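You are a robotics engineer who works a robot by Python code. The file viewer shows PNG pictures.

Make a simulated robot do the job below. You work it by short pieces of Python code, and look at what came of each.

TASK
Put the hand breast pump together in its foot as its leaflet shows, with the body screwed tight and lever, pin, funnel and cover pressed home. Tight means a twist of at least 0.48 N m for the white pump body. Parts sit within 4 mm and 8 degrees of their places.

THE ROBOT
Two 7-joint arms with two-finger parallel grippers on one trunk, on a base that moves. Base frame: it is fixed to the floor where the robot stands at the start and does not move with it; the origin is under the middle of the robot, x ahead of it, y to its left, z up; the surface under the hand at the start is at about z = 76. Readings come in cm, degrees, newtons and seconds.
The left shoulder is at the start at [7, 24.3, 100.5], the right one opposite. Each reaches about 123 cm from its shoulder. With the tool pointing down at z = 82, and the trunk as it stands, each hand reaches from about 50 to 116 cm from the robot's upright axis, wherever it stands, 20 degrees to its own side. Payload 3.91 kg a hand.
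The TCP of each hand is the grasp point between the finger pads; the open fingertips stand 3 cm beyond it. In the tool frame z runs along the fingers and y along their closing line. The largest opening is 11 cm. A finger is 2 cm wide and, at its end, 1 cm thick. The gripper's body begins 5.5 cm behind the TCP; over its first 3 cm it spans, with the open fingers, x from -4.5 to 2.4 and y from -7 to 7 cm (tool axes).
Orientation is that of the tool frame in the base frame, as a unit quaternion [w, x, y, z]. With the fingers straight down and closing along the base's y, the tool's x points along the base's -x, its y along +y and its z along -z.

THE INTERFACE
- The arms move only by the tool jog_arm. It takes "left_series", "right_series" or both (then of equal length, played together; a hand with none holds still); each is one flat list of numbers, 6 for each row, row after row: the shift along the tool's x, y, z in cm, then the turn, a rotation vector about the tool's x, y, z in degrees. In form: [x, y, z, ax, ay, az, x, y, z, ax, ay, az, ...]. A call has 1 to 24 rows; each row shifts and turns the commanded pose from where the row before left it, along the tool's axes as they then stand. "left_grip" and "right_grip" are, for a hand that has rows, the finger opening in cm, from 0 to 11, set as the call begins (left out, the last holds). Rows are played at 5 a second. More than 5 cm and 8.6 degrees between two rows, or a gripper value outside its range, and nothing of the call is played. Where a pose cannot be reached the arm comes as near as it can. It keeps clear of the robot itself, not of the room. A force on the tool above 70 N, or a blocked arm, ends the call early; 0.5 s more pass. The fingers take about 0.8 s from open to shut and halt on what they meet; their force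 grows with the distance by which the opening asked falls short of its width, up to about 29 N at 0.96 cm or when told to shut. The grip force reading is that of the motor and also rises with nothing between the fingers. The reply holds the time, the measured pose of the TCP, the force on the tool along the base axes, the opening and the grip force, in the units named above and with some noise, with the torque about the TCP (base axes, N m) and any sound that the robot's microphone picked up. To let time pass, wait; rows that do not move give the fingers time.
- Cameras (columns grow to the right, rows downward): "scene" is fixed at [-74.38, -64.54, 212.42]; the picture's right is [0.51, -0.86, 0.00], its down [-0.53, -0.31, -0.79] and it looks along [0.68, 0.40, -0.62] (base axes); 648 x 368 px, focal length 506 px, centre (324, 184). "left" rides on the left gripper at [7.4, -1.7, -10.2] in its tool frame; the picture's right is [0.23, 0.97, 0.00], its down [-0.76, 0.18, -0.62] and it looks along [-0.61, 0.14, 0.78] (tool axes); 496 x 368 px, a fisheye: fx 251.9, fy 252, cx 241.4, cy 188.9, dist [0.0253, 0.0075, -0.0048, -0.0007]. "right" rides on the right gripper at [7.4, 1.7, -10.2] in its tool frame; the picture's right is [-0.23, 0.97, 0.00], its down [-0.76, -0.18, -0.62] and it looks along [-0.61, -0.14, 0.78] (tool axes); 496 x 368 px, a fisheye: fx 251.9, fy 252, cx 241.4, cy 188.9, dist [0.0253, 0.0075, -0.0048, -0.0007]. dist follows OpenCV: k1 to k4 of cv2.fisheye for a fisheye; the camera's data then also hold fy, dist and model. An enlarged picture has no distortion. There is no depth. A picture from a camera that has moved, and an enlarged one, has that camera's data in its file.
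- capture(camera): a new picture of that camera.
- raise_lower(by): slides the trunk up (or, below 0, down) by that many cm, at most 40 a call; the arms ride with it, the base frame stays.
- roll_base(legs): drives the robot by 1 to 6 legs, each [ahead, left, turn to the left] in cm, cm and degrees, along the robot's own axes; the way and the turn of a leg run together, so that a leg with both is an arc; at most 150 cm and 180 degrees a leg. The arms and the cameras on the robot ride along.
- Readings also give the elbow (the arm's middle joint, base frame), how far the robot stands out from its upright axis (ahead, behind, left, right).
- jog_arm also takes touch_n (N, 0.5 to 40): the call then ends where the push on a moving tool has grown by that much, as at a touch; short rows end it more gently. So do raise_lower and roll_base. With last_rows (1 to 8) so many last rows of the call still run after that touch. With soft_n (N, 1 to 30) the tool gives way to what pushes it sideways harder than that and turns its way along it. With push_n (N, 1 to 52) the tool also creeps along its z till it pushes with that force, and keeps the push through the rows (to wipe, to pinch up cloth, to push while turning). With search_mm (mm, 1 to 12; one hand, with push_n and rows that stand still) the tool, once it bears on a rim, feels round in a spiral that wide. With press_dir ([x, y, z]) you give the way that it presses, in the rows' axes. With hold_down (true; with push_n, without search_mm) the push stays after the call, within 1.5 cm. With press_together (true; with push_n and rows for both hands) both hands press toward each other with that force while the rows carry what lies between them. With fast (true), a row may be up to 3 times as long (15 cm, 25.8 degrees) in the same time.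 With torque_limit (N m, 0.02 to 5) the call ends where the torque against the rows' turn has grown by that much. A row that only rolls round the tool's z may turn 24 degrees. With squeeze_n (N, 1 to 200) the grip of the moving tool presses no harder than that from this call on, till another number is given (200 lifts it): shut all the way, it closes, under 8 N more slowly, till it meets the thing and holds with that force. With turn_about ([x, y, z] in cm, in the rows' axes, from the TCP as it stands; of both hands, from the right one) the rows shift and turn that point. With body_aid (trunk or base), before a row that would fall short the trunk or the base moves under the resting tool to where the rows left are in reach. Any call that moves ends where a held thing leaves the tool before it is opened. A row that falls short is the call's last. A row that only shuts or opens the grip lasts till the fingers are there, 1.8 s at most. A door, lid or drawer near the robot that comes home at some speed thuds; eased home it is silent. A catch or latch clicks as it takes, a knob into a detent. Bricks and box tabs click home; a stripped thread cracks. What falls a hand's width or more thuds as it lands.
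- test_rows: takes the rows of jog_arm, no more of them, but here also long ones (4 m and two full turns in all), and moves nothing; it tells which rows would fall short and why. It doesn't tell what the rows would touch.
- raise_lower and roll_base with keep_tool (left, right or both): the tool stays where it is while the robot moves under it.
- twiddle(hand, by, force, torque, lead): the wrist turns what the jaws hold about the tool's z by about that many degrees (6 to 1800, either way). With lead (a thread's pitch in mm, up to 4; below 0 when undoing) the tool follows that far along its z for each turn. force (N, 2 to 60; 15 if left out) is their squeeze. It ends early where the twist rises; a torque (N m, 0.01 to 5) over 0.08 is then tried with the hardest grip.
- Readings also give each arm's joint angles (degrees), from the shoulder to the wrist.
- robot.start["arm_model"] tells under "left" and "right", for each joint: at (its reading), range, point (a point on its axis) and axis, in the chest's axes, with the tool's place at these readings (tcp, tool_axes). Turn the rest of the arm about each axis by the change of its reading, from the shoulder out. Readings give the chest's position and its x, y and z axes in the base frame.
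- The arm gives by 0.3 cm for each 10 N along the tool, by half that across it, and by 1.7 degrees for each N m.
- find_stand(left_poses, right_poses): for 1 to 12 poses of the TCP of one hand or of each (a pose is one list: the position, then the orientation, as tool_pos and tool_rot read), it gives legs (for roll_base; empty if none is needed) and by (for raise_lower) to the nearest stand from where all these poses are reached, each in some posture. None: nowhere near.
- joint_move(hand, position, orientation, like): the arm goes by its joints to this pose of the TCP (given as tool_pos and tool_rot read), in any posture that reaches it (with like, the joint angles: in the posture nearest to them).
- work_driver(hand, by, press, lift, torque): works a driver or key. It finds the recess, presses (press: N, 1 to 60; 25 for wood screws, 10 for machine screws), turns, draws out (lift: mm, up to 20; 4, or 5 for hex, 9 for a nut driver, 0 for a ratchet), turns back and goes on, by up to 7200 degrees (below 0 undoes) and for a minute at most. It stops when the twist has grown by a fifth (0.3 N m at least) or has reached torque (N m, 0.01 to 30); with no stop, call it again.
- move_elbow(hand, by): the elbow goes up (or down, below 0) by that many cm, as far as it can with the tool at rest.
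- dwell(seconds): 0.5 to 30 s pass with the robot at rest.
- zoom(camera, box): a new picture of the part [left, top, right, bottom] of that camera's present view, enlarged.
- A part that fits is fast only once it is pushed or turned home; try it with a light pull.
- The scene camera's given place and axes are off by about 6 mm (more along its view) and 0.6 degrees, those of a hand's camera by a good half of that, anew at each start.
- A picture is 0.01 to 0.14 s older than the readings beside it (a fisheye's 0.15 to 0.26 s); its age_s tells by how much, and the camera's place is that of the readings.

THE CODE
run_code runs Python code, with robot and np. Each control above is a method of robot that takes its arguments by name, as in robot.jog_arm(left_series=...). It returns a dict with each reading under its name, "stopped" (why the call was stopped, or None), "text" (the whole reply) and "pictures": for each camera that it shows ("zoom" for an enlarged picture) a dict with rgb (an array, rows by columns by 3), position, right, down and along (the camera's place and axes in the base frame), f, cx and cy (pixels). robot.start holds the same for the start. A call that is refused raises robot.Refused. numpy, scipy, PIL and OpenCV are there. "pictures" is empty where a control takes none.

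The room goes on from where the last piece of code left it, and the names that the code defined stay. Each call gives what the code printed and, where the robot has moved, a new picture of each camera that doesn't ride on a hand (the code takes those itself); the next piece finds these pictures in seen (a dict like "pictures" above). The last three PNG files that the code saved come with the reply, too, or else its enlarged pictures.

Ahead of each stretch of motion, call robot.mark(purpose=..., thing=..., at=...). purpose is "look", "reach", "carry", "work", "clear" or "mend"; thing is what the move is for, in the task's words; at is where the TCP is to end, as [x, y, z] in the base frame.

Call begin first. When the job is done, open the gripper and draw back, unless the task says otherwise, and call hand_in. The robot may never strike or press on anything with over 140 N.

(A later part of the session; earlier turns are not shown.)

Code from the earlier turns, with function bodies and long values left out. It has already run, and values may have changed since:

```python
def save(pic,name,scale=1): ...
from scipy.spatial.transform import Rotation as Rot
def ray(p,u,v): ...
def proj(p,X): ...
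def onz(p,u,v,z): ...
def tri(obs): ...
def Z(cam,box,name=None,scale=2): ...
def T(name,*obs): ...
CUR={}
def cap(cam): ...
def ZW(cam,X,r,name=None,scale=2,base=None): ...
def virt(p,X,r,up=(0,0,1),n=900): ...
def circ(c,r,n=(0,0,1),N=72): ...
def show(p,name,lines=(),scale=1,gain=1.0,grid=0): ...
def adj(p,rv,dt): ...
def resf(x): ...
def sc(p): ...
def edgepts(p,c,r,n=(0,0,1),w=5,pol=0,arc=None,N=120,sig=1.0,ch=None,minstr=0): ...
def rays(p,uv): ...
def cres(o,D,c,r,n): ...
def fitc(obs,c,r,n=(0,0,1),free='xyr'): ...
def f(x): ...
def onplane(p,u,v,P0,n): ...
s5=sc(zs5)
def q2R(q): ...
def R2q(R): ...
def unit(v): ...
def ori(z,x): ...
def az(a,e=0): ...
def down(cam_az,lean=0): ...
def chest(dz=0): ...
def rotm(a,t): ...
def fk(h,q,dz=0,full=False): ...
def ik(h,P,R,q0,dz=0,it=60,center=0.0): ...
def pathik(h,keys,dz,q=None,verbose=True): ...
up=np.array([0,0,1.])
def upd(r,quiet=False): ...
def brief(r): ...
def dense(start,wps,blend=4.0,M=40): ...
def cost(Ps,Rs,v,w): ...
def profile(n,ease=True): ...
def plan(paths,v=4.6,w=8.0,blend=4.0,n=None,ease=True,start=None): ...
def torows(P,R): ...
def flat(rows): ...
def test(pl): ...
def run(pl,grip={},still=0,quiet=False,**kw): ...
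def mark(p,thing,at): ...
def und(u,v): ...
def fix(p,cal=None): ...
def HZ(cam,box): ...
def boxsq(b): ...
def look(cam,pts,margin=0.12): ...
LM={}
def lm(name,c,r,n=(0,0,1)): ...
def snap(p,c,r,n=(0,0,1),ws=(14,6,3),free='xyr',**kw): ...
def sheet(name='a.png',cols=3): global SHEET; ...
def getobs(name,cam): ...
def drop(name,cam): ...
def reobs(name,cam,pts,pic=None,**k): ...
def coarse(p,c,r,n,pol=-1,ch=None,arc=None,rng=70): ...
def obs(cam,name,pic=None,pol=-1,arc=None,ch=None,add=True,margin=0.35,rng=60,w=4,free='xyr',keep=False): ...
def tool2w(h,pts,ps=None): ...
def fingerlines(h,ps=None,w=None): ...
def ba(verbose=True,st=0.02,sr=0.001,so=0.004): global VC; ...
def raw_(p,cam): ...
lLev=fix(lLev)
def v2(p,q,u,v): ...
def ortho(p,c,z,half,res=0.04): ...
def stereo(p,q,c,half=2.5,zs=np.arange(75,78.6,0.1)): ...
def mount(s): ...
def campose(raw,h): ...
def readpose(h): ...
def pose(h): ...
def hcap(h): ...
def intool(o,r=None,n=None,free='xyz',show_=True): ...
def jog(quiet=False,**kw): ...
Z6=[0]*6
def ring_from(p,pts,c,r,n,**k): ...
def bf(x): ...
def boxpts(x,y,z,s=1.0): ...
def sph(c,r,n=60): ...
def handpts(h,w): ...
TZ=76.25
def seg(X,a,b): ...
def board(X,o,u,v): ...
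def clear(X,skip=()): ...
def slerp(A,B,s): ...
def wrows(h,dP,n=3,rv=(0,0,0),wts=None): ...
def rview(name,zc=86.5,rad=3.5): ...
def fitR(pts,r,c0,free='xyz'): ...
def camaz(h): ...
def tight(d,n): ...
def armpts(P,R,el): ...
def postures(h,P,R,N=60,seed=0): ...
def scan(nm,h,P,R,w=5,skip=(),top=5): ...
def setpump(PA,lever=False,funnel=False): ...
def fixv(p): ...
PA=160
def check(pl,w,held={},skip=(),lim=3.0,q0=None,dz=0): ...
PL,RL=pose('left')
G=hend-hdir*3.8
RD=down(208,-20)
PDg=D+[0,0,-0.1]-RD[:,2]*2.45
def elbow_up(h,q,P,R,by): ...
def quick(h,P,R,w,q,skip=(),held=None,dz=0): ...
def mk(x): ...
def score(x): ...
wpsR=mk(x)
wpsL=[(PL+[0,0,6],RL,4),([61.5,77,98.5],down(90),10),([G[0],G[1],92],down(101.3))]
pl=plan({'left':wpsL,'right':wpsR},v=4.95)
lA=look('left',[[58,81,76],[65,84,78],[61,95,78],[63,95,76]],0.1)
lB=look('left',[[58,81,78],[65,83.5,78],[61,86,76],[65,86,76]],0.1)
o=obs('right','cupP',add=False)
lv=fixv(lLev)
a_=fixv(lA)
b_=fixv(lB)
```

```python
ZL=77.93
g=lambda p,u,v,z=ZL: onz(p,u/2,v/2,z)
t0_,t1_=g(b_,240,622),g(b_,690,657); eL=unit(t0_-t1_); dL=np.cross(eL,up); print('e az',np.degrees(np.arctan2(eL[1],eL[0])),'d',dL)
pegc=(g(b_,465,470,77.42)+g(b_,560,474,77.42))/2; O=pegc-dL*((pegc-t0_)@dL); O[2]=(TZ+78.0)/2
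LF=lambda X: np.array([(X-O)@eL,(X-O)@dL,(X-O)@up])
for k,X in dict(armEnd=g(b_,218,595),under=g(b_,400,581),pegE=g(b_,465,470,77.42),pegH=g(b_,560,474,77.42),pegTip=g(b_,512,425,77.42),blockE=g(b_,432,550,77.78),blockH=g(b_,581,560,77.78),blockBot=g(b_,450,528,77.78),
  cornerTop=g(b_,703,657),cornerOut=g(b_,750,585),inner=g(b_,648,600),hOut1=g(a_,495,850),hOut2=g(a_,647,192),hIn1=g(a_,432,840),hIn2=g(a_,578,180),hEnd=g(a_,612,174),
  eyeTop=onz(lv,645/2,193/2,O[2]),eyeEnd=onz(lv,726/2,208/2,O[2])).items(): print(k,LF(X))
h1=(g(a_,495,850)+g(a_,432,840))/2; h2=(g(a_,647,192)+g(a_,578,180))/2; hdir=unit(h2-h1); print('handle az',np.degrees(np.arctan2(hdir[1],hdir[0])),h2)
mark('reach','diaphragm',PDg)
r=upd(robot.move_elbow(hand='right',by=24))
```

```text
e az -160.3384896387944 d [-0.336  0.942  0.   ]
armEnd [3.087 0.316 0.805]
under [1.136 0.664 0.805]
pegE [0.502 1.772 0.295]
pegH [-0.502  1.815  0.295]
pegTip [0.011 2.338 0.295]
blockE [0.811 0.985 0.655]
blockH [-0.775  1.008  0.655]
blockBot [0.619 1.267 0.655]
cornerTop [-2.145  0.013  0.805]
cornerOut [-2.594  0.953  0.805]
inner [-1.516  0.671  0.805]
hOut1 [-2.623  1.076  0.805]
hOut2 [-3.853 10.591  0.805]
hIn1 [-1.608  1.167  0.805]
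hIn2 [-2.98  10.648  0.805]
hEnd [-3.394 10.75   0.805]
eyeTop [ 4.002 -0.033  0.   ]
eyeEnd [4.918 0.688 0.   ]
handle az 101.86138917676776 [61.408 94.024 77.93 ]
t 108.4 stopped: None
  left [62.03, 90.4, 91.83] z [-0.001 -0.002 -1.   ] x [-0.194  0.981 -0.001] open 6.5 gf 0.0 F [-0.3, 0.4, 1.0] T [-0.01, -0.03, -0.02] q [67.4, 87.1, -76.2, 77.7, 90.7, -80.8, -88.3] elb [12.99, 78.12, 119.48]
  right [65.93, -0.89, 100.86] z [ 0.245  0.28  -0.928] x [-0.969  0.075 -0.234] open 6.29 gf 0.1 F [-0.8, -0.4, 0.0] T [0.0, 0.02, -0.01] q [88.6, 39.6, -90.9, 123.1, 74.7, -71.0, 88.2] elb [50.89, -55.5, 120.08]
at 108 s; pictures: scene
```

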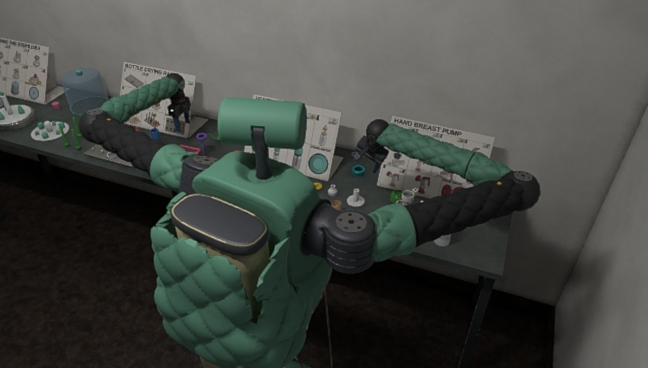

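```python
print(VC[('left',106.2)])
G=h2-hdir*3.7
pl=plan({'right':[([88,10,92],RD,6),(PDg-RD[:,2]*9+[0,-1.0,0],RD,2),(PDg-RD[:,2]*5,RD)],'left':[([G[0],G[1],79.7],down(101.9))]},v=4.2)
Q=check(pl,{'right':6.3,'left':3.6}); test(pl)
```

```text
[ 0.024  0.033  0.021 -0.     0.    -0.   ]
right end q [ 81.   5. -96.  64.  73. -63.  35.] elbow [ 61. -25. 112.] min elbow z 112 worst err 0.00 margin(joint,row) (21, 4, 0)
left end q [ 59.  83. -80.  73.  92. -70. -89.] elbow [ 17.  78. 116.] min elbow z 116 worst err 0.00 margin(joint,row) (34, 6, 0)
   ('left', 'finger', 'table') (0.5, 11)
   ('right', 'body', 'midleaf') (1.8, 10)
   hand-hand min 66.4 at row 11 of 11
rows 11 test: every row is in reach
at 108 s; pictures: scene
```

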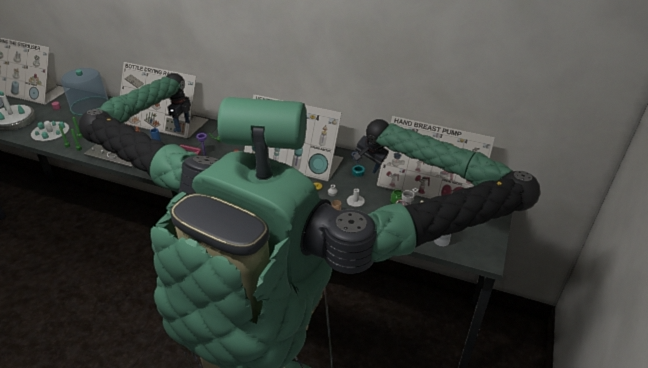

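```python
mark('reach','diaphragm (right hand) and lever (left hand)',PDg-RD[:,2]*5)
r=run(pl,grip={'left':3.6})
pose('left'); pose('right')
o=obs('right','dia',ch=[0,0,1]); dt=intool(o)
lm('diaTube',LM['dia']['c']+[0,0,-0.15],0.68); lm('diaIn',LM['dia']['c'],1.5)
obs('right','diaTube',ch=[0,0,1],rng=30,margin=1.0,add=False); obs('right','diaIn',ch=[0,0,1],pol=1,rng=20,add=False); sheet()
lC=look('left',[[60.5,88,76],[65,86,78],[60,95,78],[63.5,95,76]],0.1); show(lC,'b.png',fingerlines('left'),scale=2,gain=1.8,grid=100)
z=Z('scene',[335,115,425,225]); show(z,'c.png',scale=2,gain=1.4)
```

```text
t 111.8 stopped: None
  left [62.19, 90.39, 79.74] z [ 0.  0. -1.] x [-0.204  0.979  0.   ] open 3.61 gf 0.1 F [0.2, -0.4, -0.1] T [0.0, 0.0, -0.01] q [59.4, 83.6, -79.3, 73.8, 92.2, -69.5, -88.7] elb [15.57, 77.82, 116.55]
  right [94.78, 18.33, 85.04] z [ 0.303  0.159 -0.94 ] x [-0.828 -0.445 -0.343] open 6.29 gf 0.0 F [-0.1, 0.0, 0.5] T [-0.02, 0.03, -0.02] q [82.4, 6.0, -97.6, 65.7, 74.1, -62.2, 36.4] elb [60.57, -26.31, 113.47]
  text: left joints allow a turn about the tool's z of: [80.0, -260.0] | right joints allow a turn about the tool's z of: [140.0, -200.0]
dia          r c [97.207 19.498 78.022] r 2.224 e 0.0028 n 118 d [0.071 0.082 0.   ]
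dia in tool [-0.08  -0.098  7.411] n [-0.343 -0.002 -0.939] r 2.198 e 0.0023 | world [97.06  19.44  78.188] [0. 0. 1.]
diaTube      r c [96.988 19.416 77.872] r 0.697 e 0.0002 n 120 d [-0.147  0.001  0.   ]
diaIn        r c [97.205 19.503 78.022] r 1.579 e 0.0025 n 109 d [0.069 0.088 0.   ]
at 112 s; pictures: scene, a.png, b.png, c.png
```

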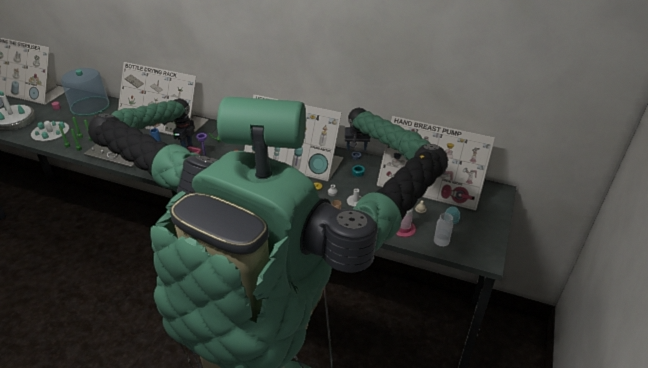

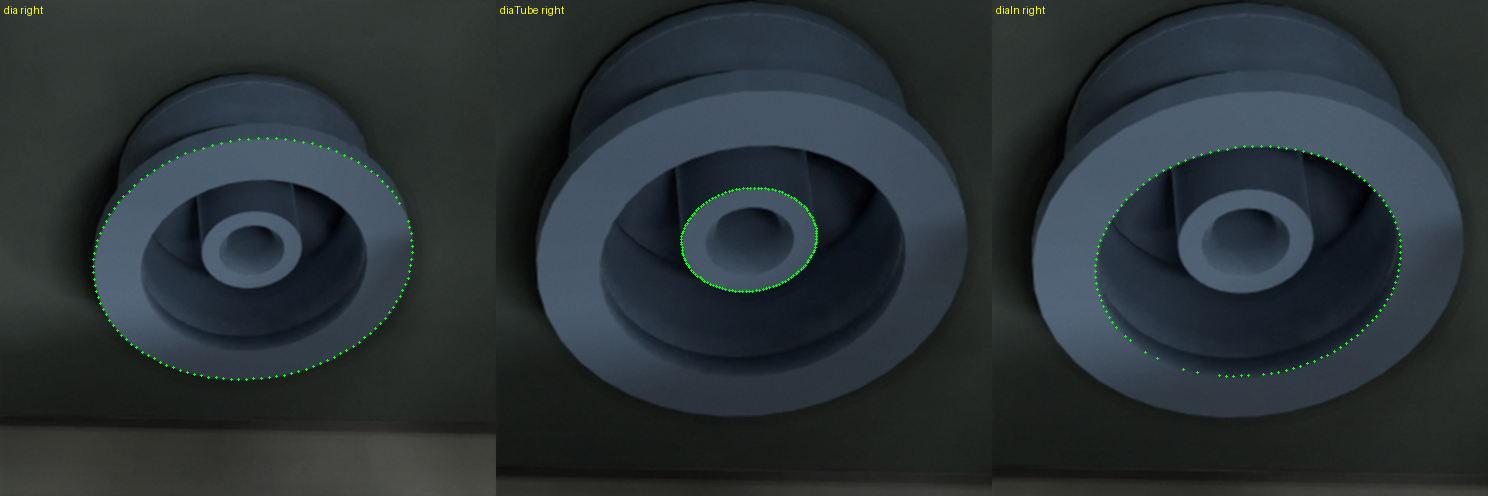

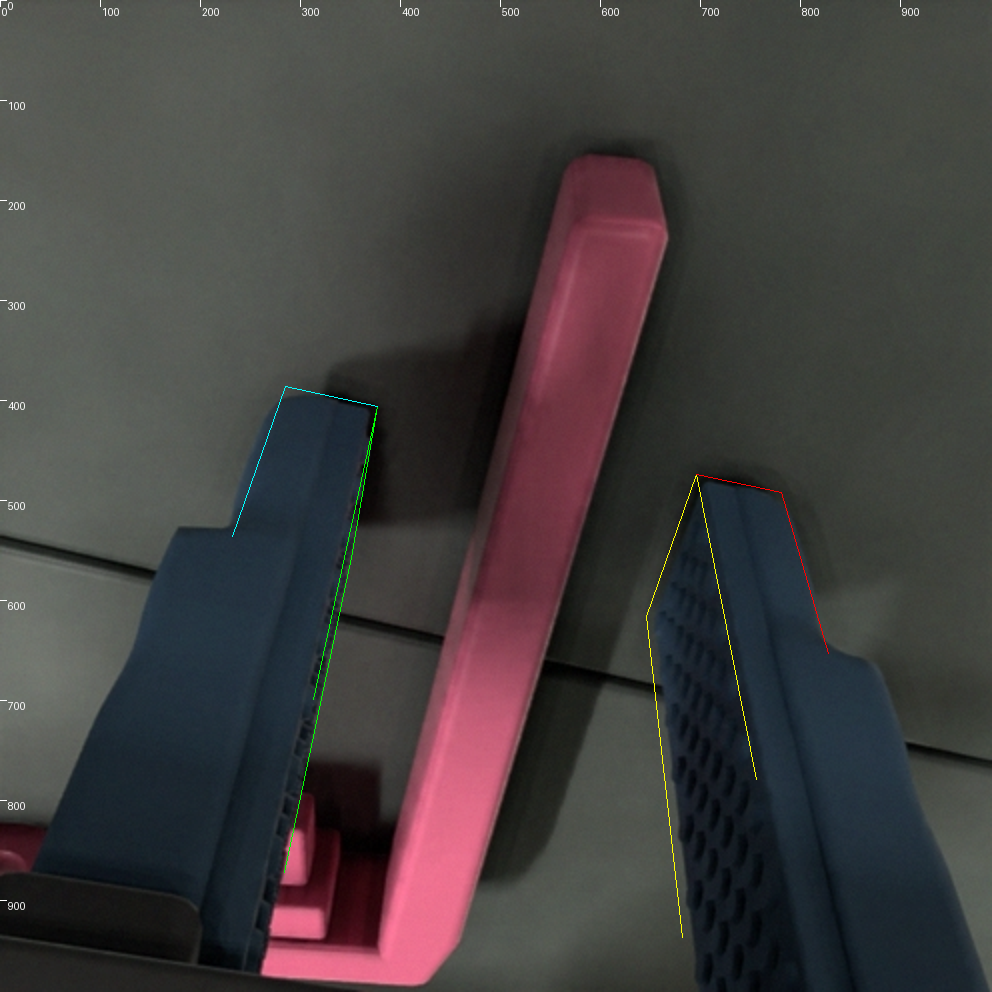

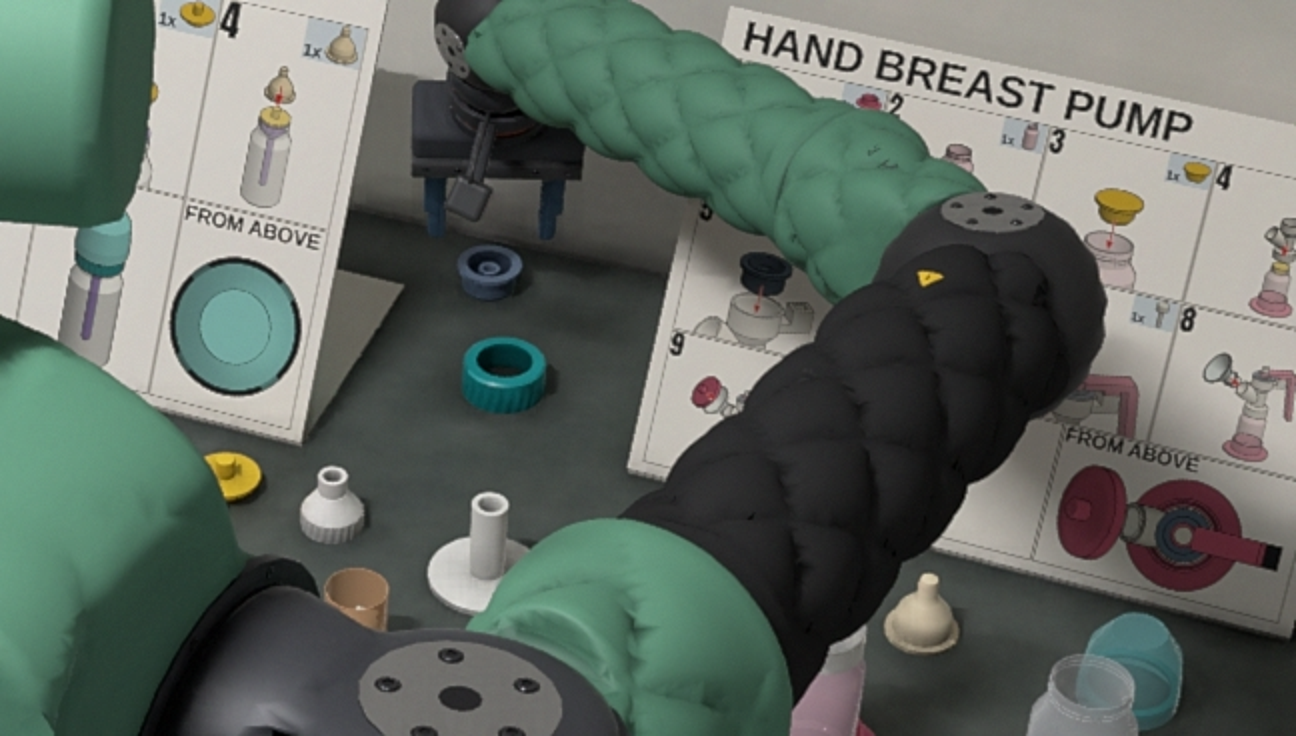

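```python
P,R=pose('left')
for u,v in ((668,238),(462,940),(572,228),(381,940)): print(R.T@(onz(lC,u/2,v/2,77.93)-P))
mark('reach','diaphragm',PDg)
r=jog(right_series=[[-0.01,-0.04,1.0,0,0,0],[-0.02,-0.06,1.5,0,0,0],[0,0,1.4,0,0,0],[0,0,0.8,0,0,0],[0,0,0.35,0,0,0]],touch_n=6)
pose('right'); o=obs('right','dia',ch=[0,0,1],add=False); dt=intool(o); sheet()
```

```text
[3.927 0.453 1.55 ]
[-5.718  0.543  1.559]
[ 3.816 -0.388  1.552]
[-5.974 -0.51   1.561]
t 114.3 stopped: None
  left [62.19, 90.39, 79.74] z [ 0.  0. -1.] x [-0.204  0.979  0.   ] open 3.61 gf 0.0 F [-0.3, -0.3, -0.4] T [-0.01, -0.01, -0.04] q [59.4, 83.6, -79.3, 73.8, 92.2, -69.6, -88.7] elb [15.57, 77.82, 116.55]
  right [96.58, 18.92, 80.27] z [ 0.303  0.159 -0.94 ] x [-0.828 -0.445 -0.343] open 6.29 gf 0.0 F [0.0, 1.0, -0.2] T [0.0, -0.03, 0.0] q [79.6, 2.9, -98.3, 58.4, 74.2, -59.3, 32.8] elb [60.39, -23.13, 111.07]
  text: right joints allow a turn about the tool's z of: [140.0, -200.0]
dia          r c [97.159 19.353 78.022] r 2.195 e 0.0027 n 116 d [ 0.023 -0.063  0.   ]
dia in tool [0.17  0.175 2.453] n [-0.344 -0.004 -0.939] r 2.198 e 0.0015 | world [97.17  19.357 78.013] [0. 0. 1.]
at 114 s; pictures: scene, a.png
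```

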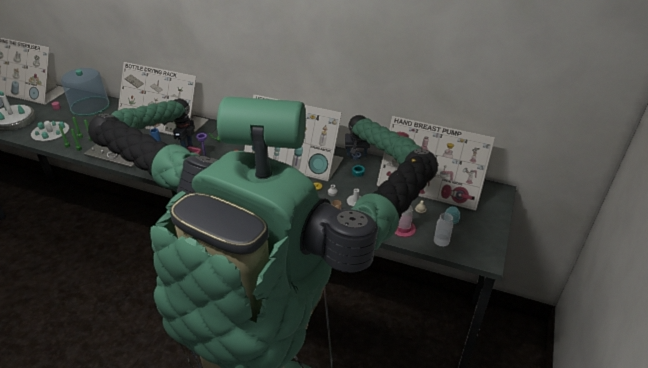

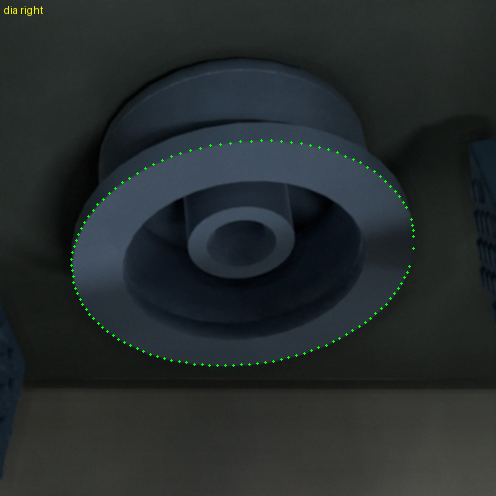

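```python
r=jog(right_series=[[0.15,0.15,0.12,0,0,0],Z6,Z6,Z6],left_series=[Z6]*4,right_grip=3.85,left_grip=0)
pose('right'); pose('left'); o=obs('right','dia',ch=[0,0,1],add=False,arc=[(-150,-30),(30,150)]); dt=intool(o,free='xyzn'); sheet()
lC=look('left',[[60.5,88,76],[65,86,78],[60,95,78],[63.5,95,76]],0.1); show(lC,'b.png',fingerlines('left'),scale=2,gain=1.8,grid=100)
```

```text
t 115.2 stopped: None
  left [62.2, 90.43, 79.71] z [-0.003 -0.003 -1.   ] x [-0.204  0.979 -0.003] open 0.88 gf 29.0 F [-0.3, -1.3, 0.2] T [0.02, 0.02, -0.01] q [59.4, 83.5, -79.3, 73.7, 92.2, -69.6, -88.8] elb [15.57, 77.82, 116.55]
  right [96.4, 18.99, 80.23] z [ 0.301  0.159 -0.94 ] x [-0.828 -0.445 -0.341] open 4.26 gf 10.2 F [1.7, -0.1, 2.4] T [0.03, -0.03, -0.01] q [79.5, 2.9, -98.3, 58.6, 74.1, -59.3, 33.1] elb [60.16, -23.43, 110.61]
  text: left joints allow a turn about the tool's z of: [80.0, -260.0] | right joints allow a turn about the tool's z of: [140.0, -200.0]
dia          r c [97.09  19.34  78.022] r 2.192 e 0.0062 n 64 d [-0.046 -0.075  0.   ]
dia in tool [ 0.074 -0.009  2.237] n [-0.344  0.008 -0.939] r 2.198 e 0.0019 | world [97.115 19.347 78.001] [-0.002  0.01   1.   ]
at 115 s; pictures: scene, a.png, b.png
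```

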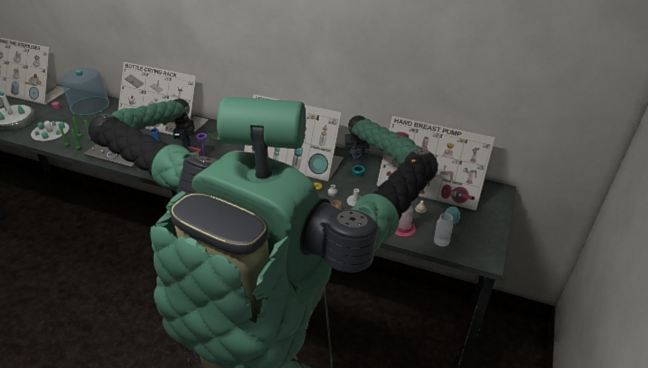

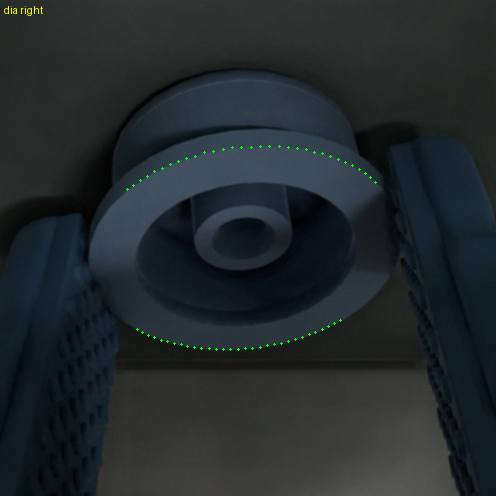

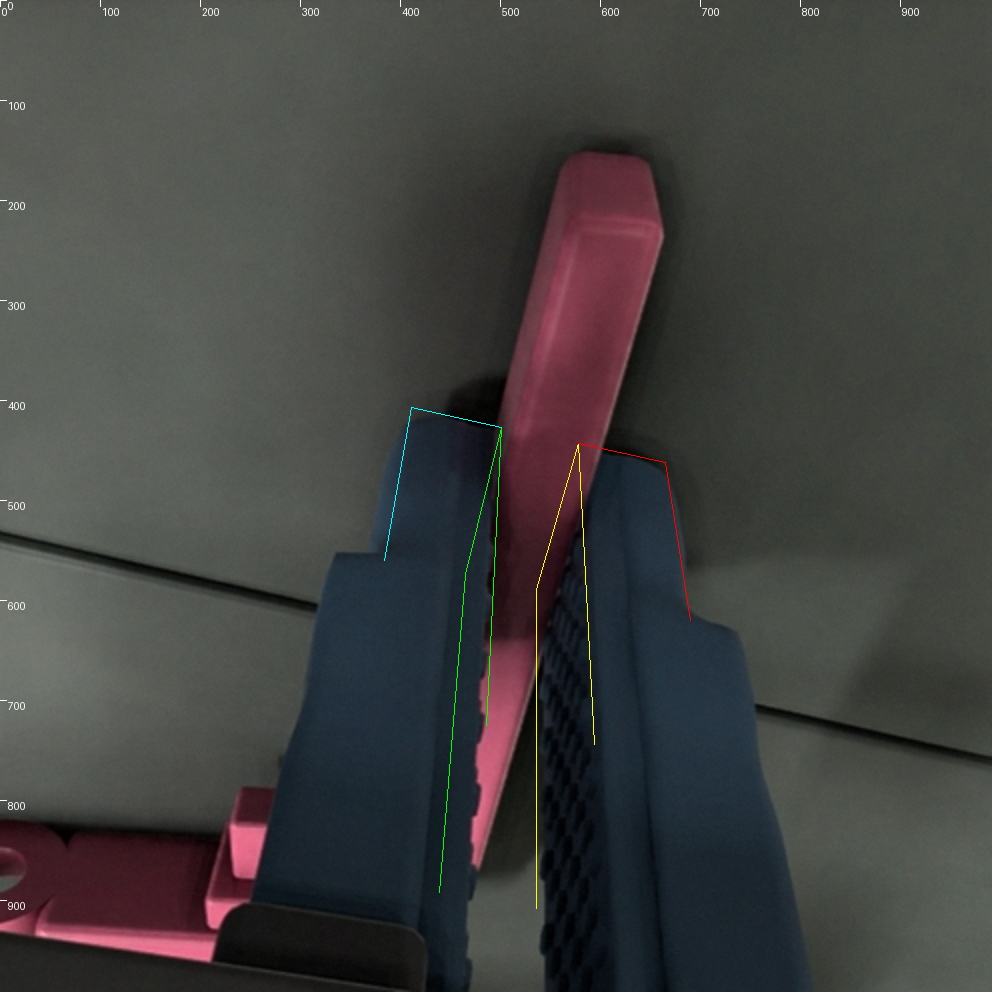

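```python
PL,RL=pose('left'); PR,RR=pose('right')
wL=np.cross(dL,eL); Lf=np.stack([eL,dL,np.cross(eL,dL)],1)     # lever frame: e, d, e x d
cornerT=onz(lC,462/2,940/2,77.93)
LV_R=RL.T@Lf; LV_P=RL.T@(O-PL); print(LV_P,LV_R)
def leverpts():
    X=[boxpts((-2.15,4.8),(0,0.67),(-0.87,0.87),0.8),boxpts((-0.8,0.8),(0.67,1.27),(-0.7,0.7),0.7),boxpts((-0.5,0.5),(1.27,2.33),(-0.38,0.38),0.5)]
    hb=boxpts((-0.5,0.5),(0.5,10.75),(-0.87,0.87),0.8); hb[:,0]+=-2.0-0.132*hb[:,1]
    return np.vstack(X+[hb])
LPT=leverpts(); heldL=LV_P+LPT@LV_R.T
DIA_P=dt[0]; DIA_N=RR.T@up
heldR=np.vstack([circ(DIA_P-DIA_N*z,r,DIA_N,N=16) for z,r in ((0,2.2),(1.8,1.8))])
def leverframe(a): e=az(a); return np.stack([e,-up,np.cross(e,-up)],1)
def Lfor(Ow,a): R=leverframe(a)@LV_R.T; return np.array(Ow)-R@LV_P,R
F=np.array([64.7,-18.45,0]); setpump(PA)
HO=np.array([56,3,103.5]); HOA=172
PHL,RHL=Lfor(HO,HOA)
wpsL=[(PL+dL*3.5+[0,0,5],RL,3),(PL+dL*3+[-1,0,19],RL,6),([57,60,103],slerp(RL,RHL,0.5),10),(PHL,RHL)]
Rc=Rot.from_rotvec(up*np.radians(165-208)).as_matrix()@RR
cupW=np.array([64.7,-18.45,93.55]); Pc=cupW+[0,0,0.3+2.6]-Rc@DIA_P
wpsR=[(PR-RR[:,2]*9+[0,-1.2,0.5],RR,3),([87,9,93],RR,6),(Pc+[3,4,4],Rc,4),(Pc,Rc)]
pl=plan({'left':wpsL,'right':wpsR},v=4.9,w=8.4); Q=check(pl,{'left':0.9,'right':4.3},held={'left':heldL,'right':heldR}); test(pl)
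```

```text
[-7.412 -1.94   2.34 ] [[-0.139  0.99   0.002]
 [-0.99  -0.139  0.003]
 [ 0.003 -0.001  1.   ]]
left end q [ 48.  53. -68. 119. 152. -37. -97.] elbow [35. 66. 98.] min elbow z 98 worst err 0.00 margin(joint,row) (10, 5, 21)
right end q [ 90.  53. -95. 130.  67. -87.  94.] elbow [ 43. -64. 120.] min elbow z 110 worst err 0.00 margin(joint,row) (14, 4, 24)
   ('left', 'held', 'table') (0.0, 0)
   ('right', 'held', 'table') (0.0, 0)
   ('left', 'finger', 'table') (0.2, 0)
   ('right', 'finger', 'table') (0.7, 0)
   ('right', 'held', 'body') (0.8, 24)
   ('left', 'held', 'purple') (0.9, 0)
   ('right', 'body', 'wall') (1.5, 0)
   ('right', 'finger', 'body') (1.6, 24)
   ('right', 'held', 'socket') (1.6, 24)
   ('right', 'body', 'midleaf') (2.0, 4)
   ('right', 'held', 'port') (2.7, 24)
   ('right', 'body', 'pumpleaf') (2.9, 7)
   hand-hand min 12.5 at row 24 of 24
rows 24 test: every row is in reach
at 115 s; pictures: scene
```

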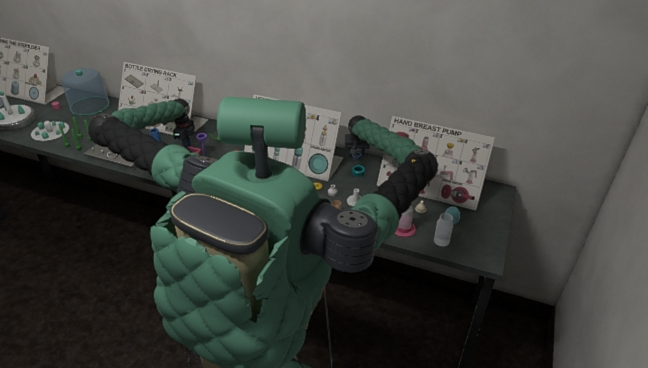

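```python
HOA=160; HO=np.array([56,4,103.5]); PHL,RHL=Lfor(HO,HOA)
wpsL=[(PL+dL*3.5+[0,0,5],RL,3),(PL+dL*3+[-1,0,19],RL,6),([57,60,103],slerp(RL,RHL,0.5),10),(PHL,RHL)]
pl=plan({'left':wpsL,'right':wpsR},v=4.9,w=8.4); Q=check(pl,{'left':0.9,'right':4.3},held={'left':heldL,'right':heldR},lim=1)
mark('carry','diaphragm (right hand) and lever (left hand)',Pc)
r=run(pl)
pose('left'); pose('right'); save(CUR['right'],'b.png',2); save(CUR['left'],'c.png',2)
lm('diaH',tool2w('right',DIA_P)[0],2.198); dh=intool(obs('right','diaH',ch=[0,0,1],add=False,arc=[(-150,-30),(30,150)],rng=20),free='xyzn')
lm('cupP',cupW,2.187); cp=intool(obs('right','cupP',add=False,arc=[(180,360)],rng=40)); sheet()
```

```text
left end q [ 50.  50. -68. 114. 152. -51. -96.] elbow [37. 64. 97.] min elbow z 97 worst err 0.00 margin(joint,row) (11, 5, 20)
right end q [ 90.  53. -95. 130.  67. -87.  94.] elbow [ 43. -64. 120.] min elbow z 110 worst err 0.00 margin(joint,row) (14, 4, 24)
   ('left', 'held', 'table') (0.0, 0)
   ('right', 'held', 'table') (0.0, 0)
   ('left', 'finger', 'table') (0.2, 0)
   ('right', 'finger', 'table') (0.7, 0)
   ('right', 'held', 'body') (0.8, 24)
   ('left', 'held', 'purple') (0.9, 0)
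   hand-hand min 13.0 at row 24 of 24
t 121.1 stopped: None
  left [59.73, 4.96, 96.56] z [-0.339 -0.941 -0.001] x [ 0.133 -0.046 -0.99 ] open 0.88 gf 28.8 F [0.1, 0.0, -0.2] T [-0.02, -0.06, 0.01] q [43.2, 48.1, -59.0, 113.8, 146.2, -54.2, -91.6] elb [34.88, 62.43, 94.22]
  right [63.89, -18.23, 98.72] z [ 0.332 -0.088 -0.939] x [-0.909  0.236 -0.344] open 4.26 gf 10.2 F [0.1, -0.2, -0.2] T [0.0, 0.02, -0.03] q [93.5, 51.8, -99.1, 130.6, 66.9, -85.2, 95.4] elb [43.54, -64.56, 122.88]
  text: left joints allow a turn about the tool's z of: [110.0, -280.0] | right joints allow a turn about the tool's z of: [80.0, -280.0]
diaH         r c [ 64.239 -18.123  96.608] r 2.032 e 0.0051 n 35 d [-0.422  0.2    0.   ]
diaH in tool [ 0.064 -0.004  2.833] n [-0.359 -0.013 -0.933] r 2.198 e 0.0020 | world [ 64.87  -18.373  96.052] [ 0.013 -0.017  1.   ]
cupP         r c [ 64.793 -18.301  93.55 ] r 2.201 e 0.0113 n 40 d [0.093 0.149 0.   ]
cupP in tool [1.053 0.057 5.049] n [-0.344 -0.001 -0.939] r 2.187 e 0.0109 | world [ 64.723 -18.273  93.631] [0. 0. 1.]
at 121 s; pictures: scene, b.png, c.png, a.png
```

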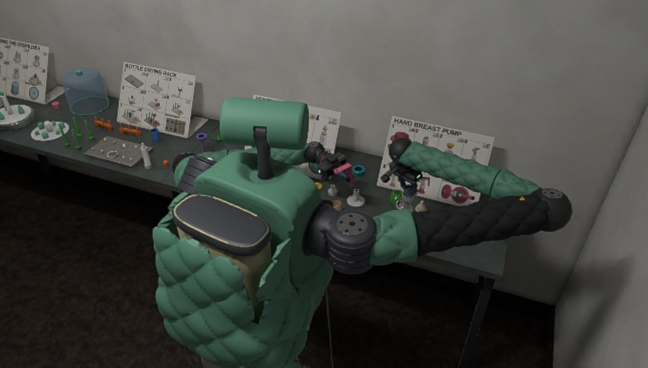

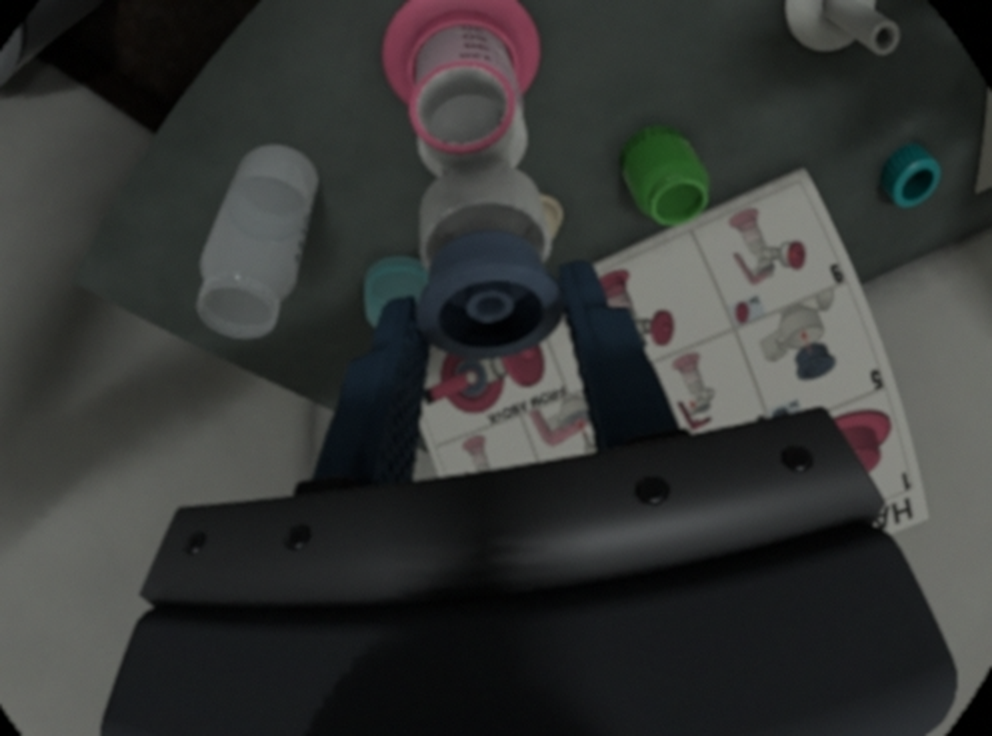

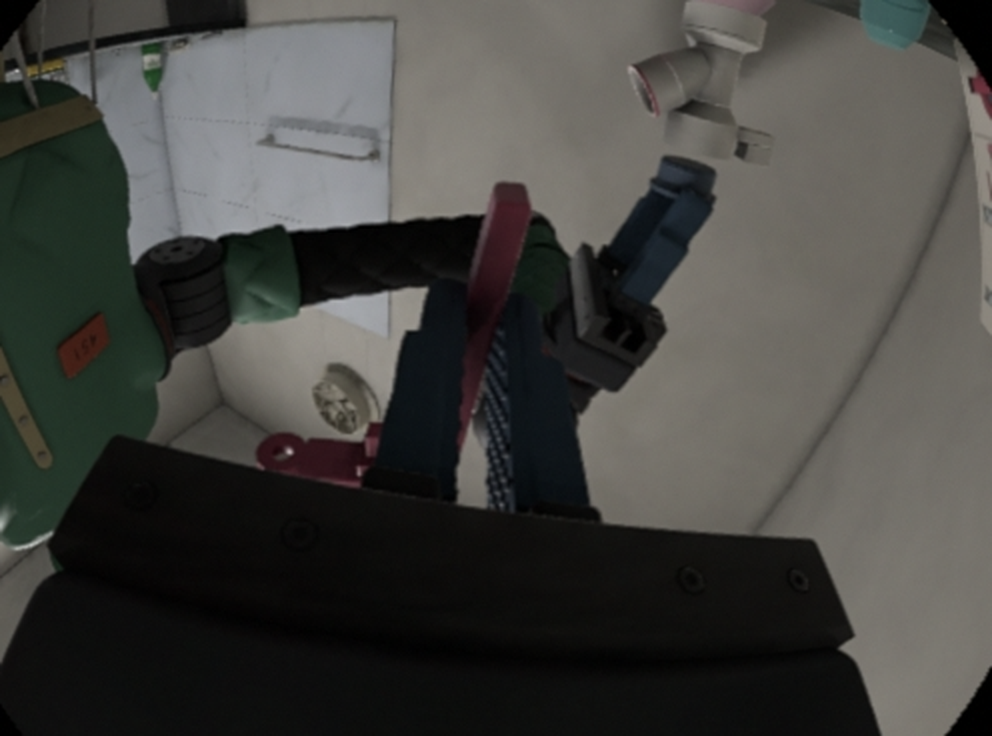

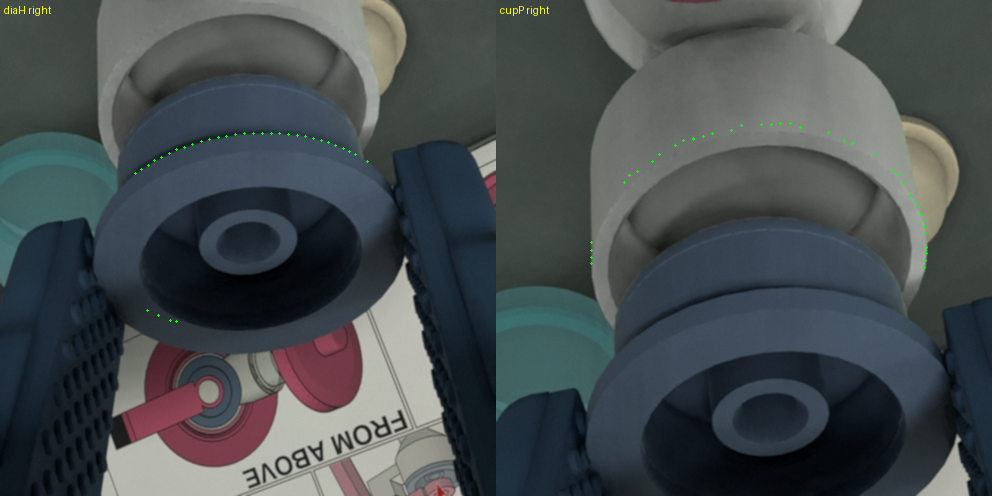

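```python
lm('diaInH',tool2w('right',DIA_P)[0],1.56); dh=intool(obs('right','diaInH',ch=[0,0,1],pol=1,add=False,rng=15),free='xyzn')
lm('cupIn',[64.72,-18.3,93.6],1.98); cp=intool(obs('right','cupIn',pol=1,add=False,arc=[(175,365)],rng=20)); sheet()
def sideview(cam,X,rad,name,gain=1.6,lines=()):
    X=np.array(X,float); p=look(cam,sph(X,rad,40),0.0); q=virt(p,X,rad); show(q,name,lines,gain=gain,grid=100); return q
q=sideview('left',[64.8,-18.4,94],5,'b.png')
```

```text
diaInH       r c [ 64.661 -18.321  96.608] r 1.562 e 0.0048 n 118 d [-0.001  0.002  0.   ]
diaInH in tool [ 0.066 -0.008  2.251] n [-0.34   0.009 -0.94 ] r 1.560 e 0.0011 | world [ 64.673 -18.325  96.597] [-0.001  0.01   1.   ]
cupIn        r c [ 64.828 -18.308  93.6  ] r 1.993 e 0.0026 n 57 d [ 0.108 -0.008  0.   ]
cupIn in tool [1.007 0.059 5.008] n [-0.344 -0.001 -0.939] r 1.980 e 0.0018 | world [ 64.751 -18.278  93.685] [0. 0. 1.]
at 121 s; pictures: a.png, b.png
```

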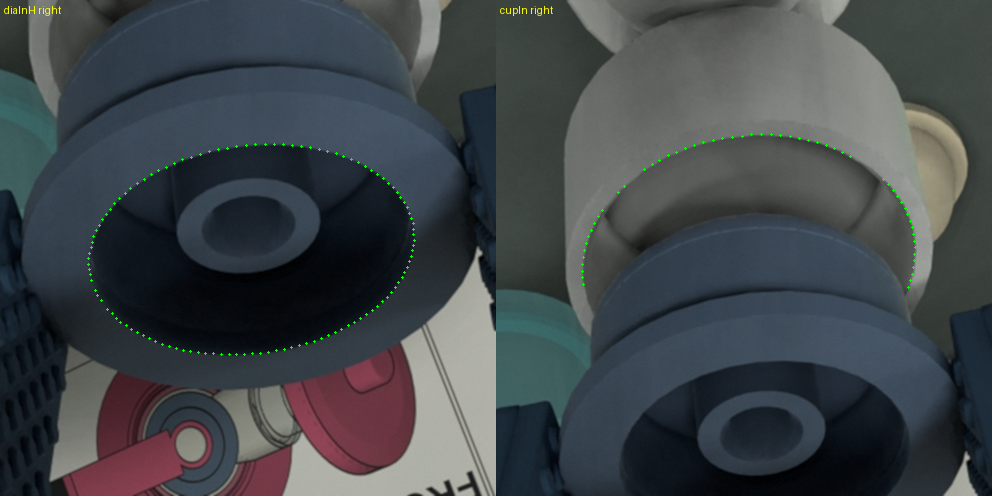

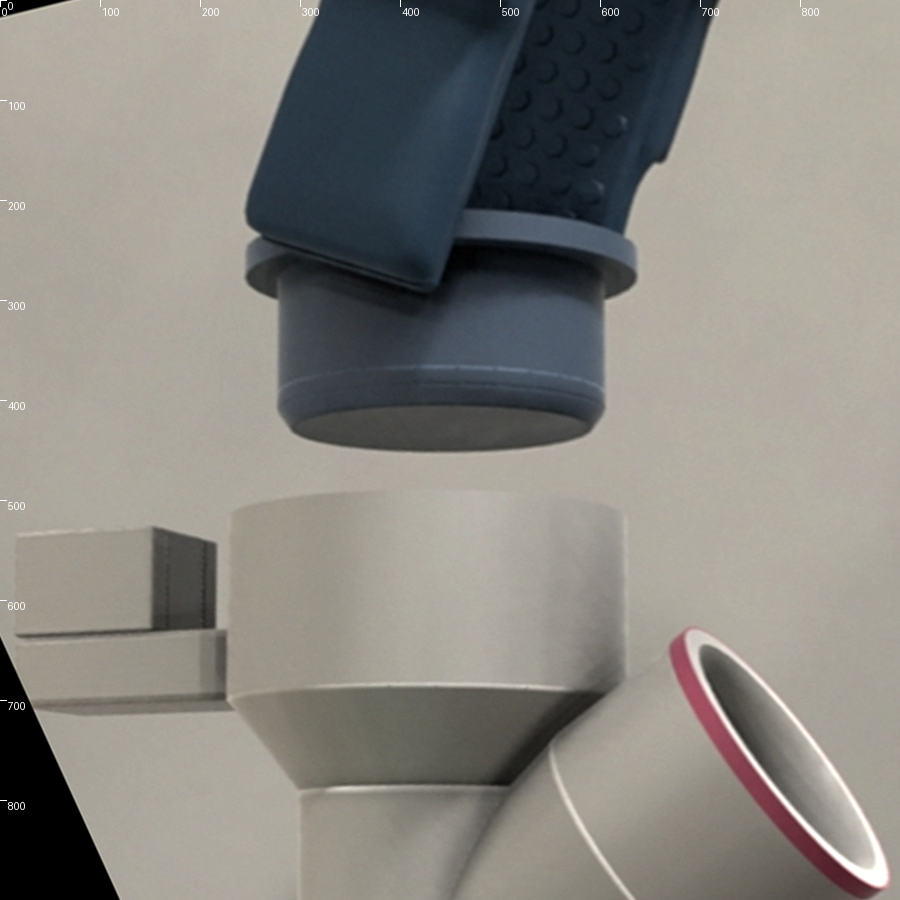

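```python
P0=pose('right')[0]
mark('carry','diaphragm',P0+[0.13,0,-2.7])
P,R=pose('right'); way=np.array([[0,0,0],[0.13,0.02,-0.4],[0.13,0.02,-1.0],[0.13,0.02,-1.5],[0.13,0.02,-1.9],[0.13,0.02,-2.2],[0.13,0.02,-2.4],[0.13,0.02,-2.55],[0.13,0.02,-2.7],[0.13,0.02,-2.85]])
r=jog(right_series=torows(P+way,[R]*len(way)),touch_n=2.5)
print(pose('right')[0]-P0); pose('left')
q=sideview('left',[64.8,-18.4,93],5,'b.png')
```

```text
t 122.9 stopped: stopped in row 6 (right hand): the force on the tool changed by as much as was asked; the commanded pose now lies on the row's line, as far along as the tool got
  left [59.73, 4.96, 96.55] z [-0.341 -0.94  -0.002] x [ 0.132 -0.045 -0.99 ] open 0.88 gf 29.3 F [0.4, -0.3, -0.5] T [0.0, -0.03, 0.01] q [43.2, 48.1, -59.0, 113.9, 146.2, -54.2, -91.6] elb [34.88, 62.43, 94.22]
  right [64.04, -18.23, 96.52] z [ 0.332 -0.088 -0.939] x [-0.909  0.236 -0.344] open 4.26 gf 10.3 F [-0.1, 0.1, 0.6] T [-0.02, 0.01, -0.01] q [91.6, 51.6, -99.7, 130.1, 64.7, -84.4, 95.6] elb [43.8, -64.42, 121.35]
  text: right joints allow a turn about the tool's z of: [80.0, -280.0] | stopped in row 6 (right hand): the force on the tool changed by as much as was asked; the commanded pose now lies on the row's line, as far along as the tool got
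[ 0.171 -0.149 -2.149]
at 123 s; pictures: scene, b.png
```

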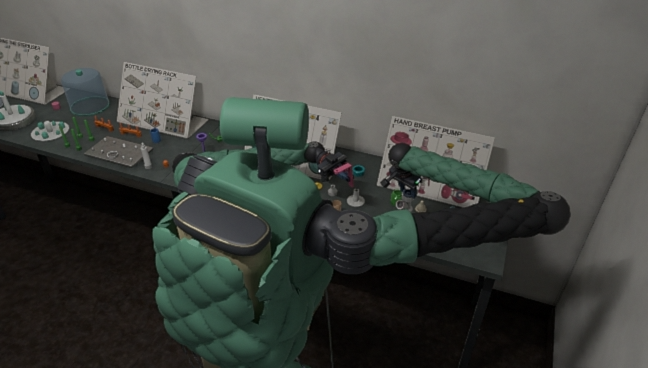

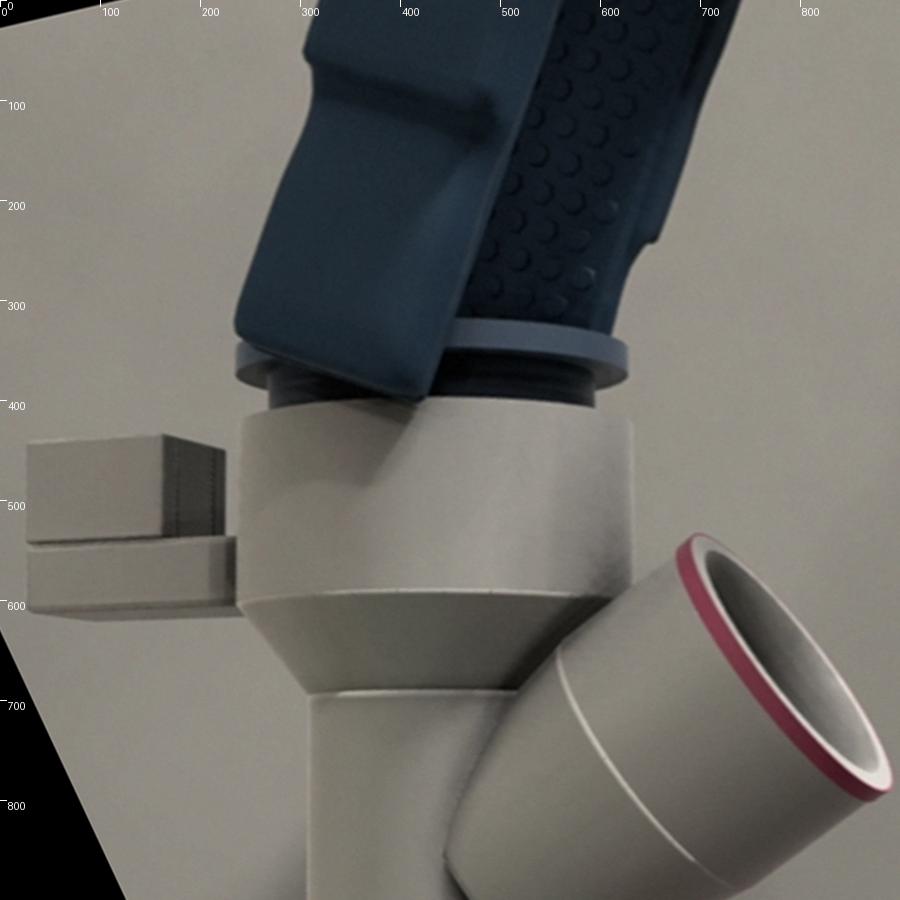

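```python
mark('clear','diaphragm',pose('right')[0])
r=jog(right_series=[Z6,Z6,Z6],right_grip=5.6)
pose('right'); pose('left')
q=sideview('left',[64.8,-18.4,93],5,'b.png')
lm('diaInP',[64.8,-18.3,93.95],1.56); dh=intool(obs('right','diaInP',ch=[0,0,1],pol=1,add=False,rng=30),free='xyzn'); sheet()
```

```text
t 123.8 stopped: None
  left [59.71, 4.97, 96.56] z [-0.343 -0.939 -0.002] x [ 0.132 -0.046 -0.99 ] open 0.88 gf 29.1 F [-0.3, 0.3, 0.1] T [0.01, -0.03, -0.01] q [43.2, 48.1, -59.0, 113.9, 146.2, -54.2, -91.6] elb [34.88, 62.43, 94.22]
  right [64.0, -18.2, 96.48] z [ 0.331 -0.086 -0.94 ] x [-0.91   0.237 -0.342] open 5.64 gf 0.0 F [-0.9, -0.5, 0.3] T [0.01, 0.0, -0.03] q [91.5, 51.6, -99.7, 130.1, 64.7, -84.4, 95.6] elb [43.58, -64.4, 121.29]
  text: right joints allow a turn about the tool's z of: [80.0, -280.0]
diaInP       r c [ 64.724 -18.438  93.95 ] r 1.549 e 0.0022 n 120 d [-0.076 -0.138  0.   ]
diaInP in tool [ 0.247 -0.034  2.751] n [-0.342 -0.001 -0.94 ] r 1.560 e 0.0016 | world [ 64.802 -18.47   93.878] [-0.001  0.     1.   ]
at 124 s; pictures: scene, b.png, a.png
```

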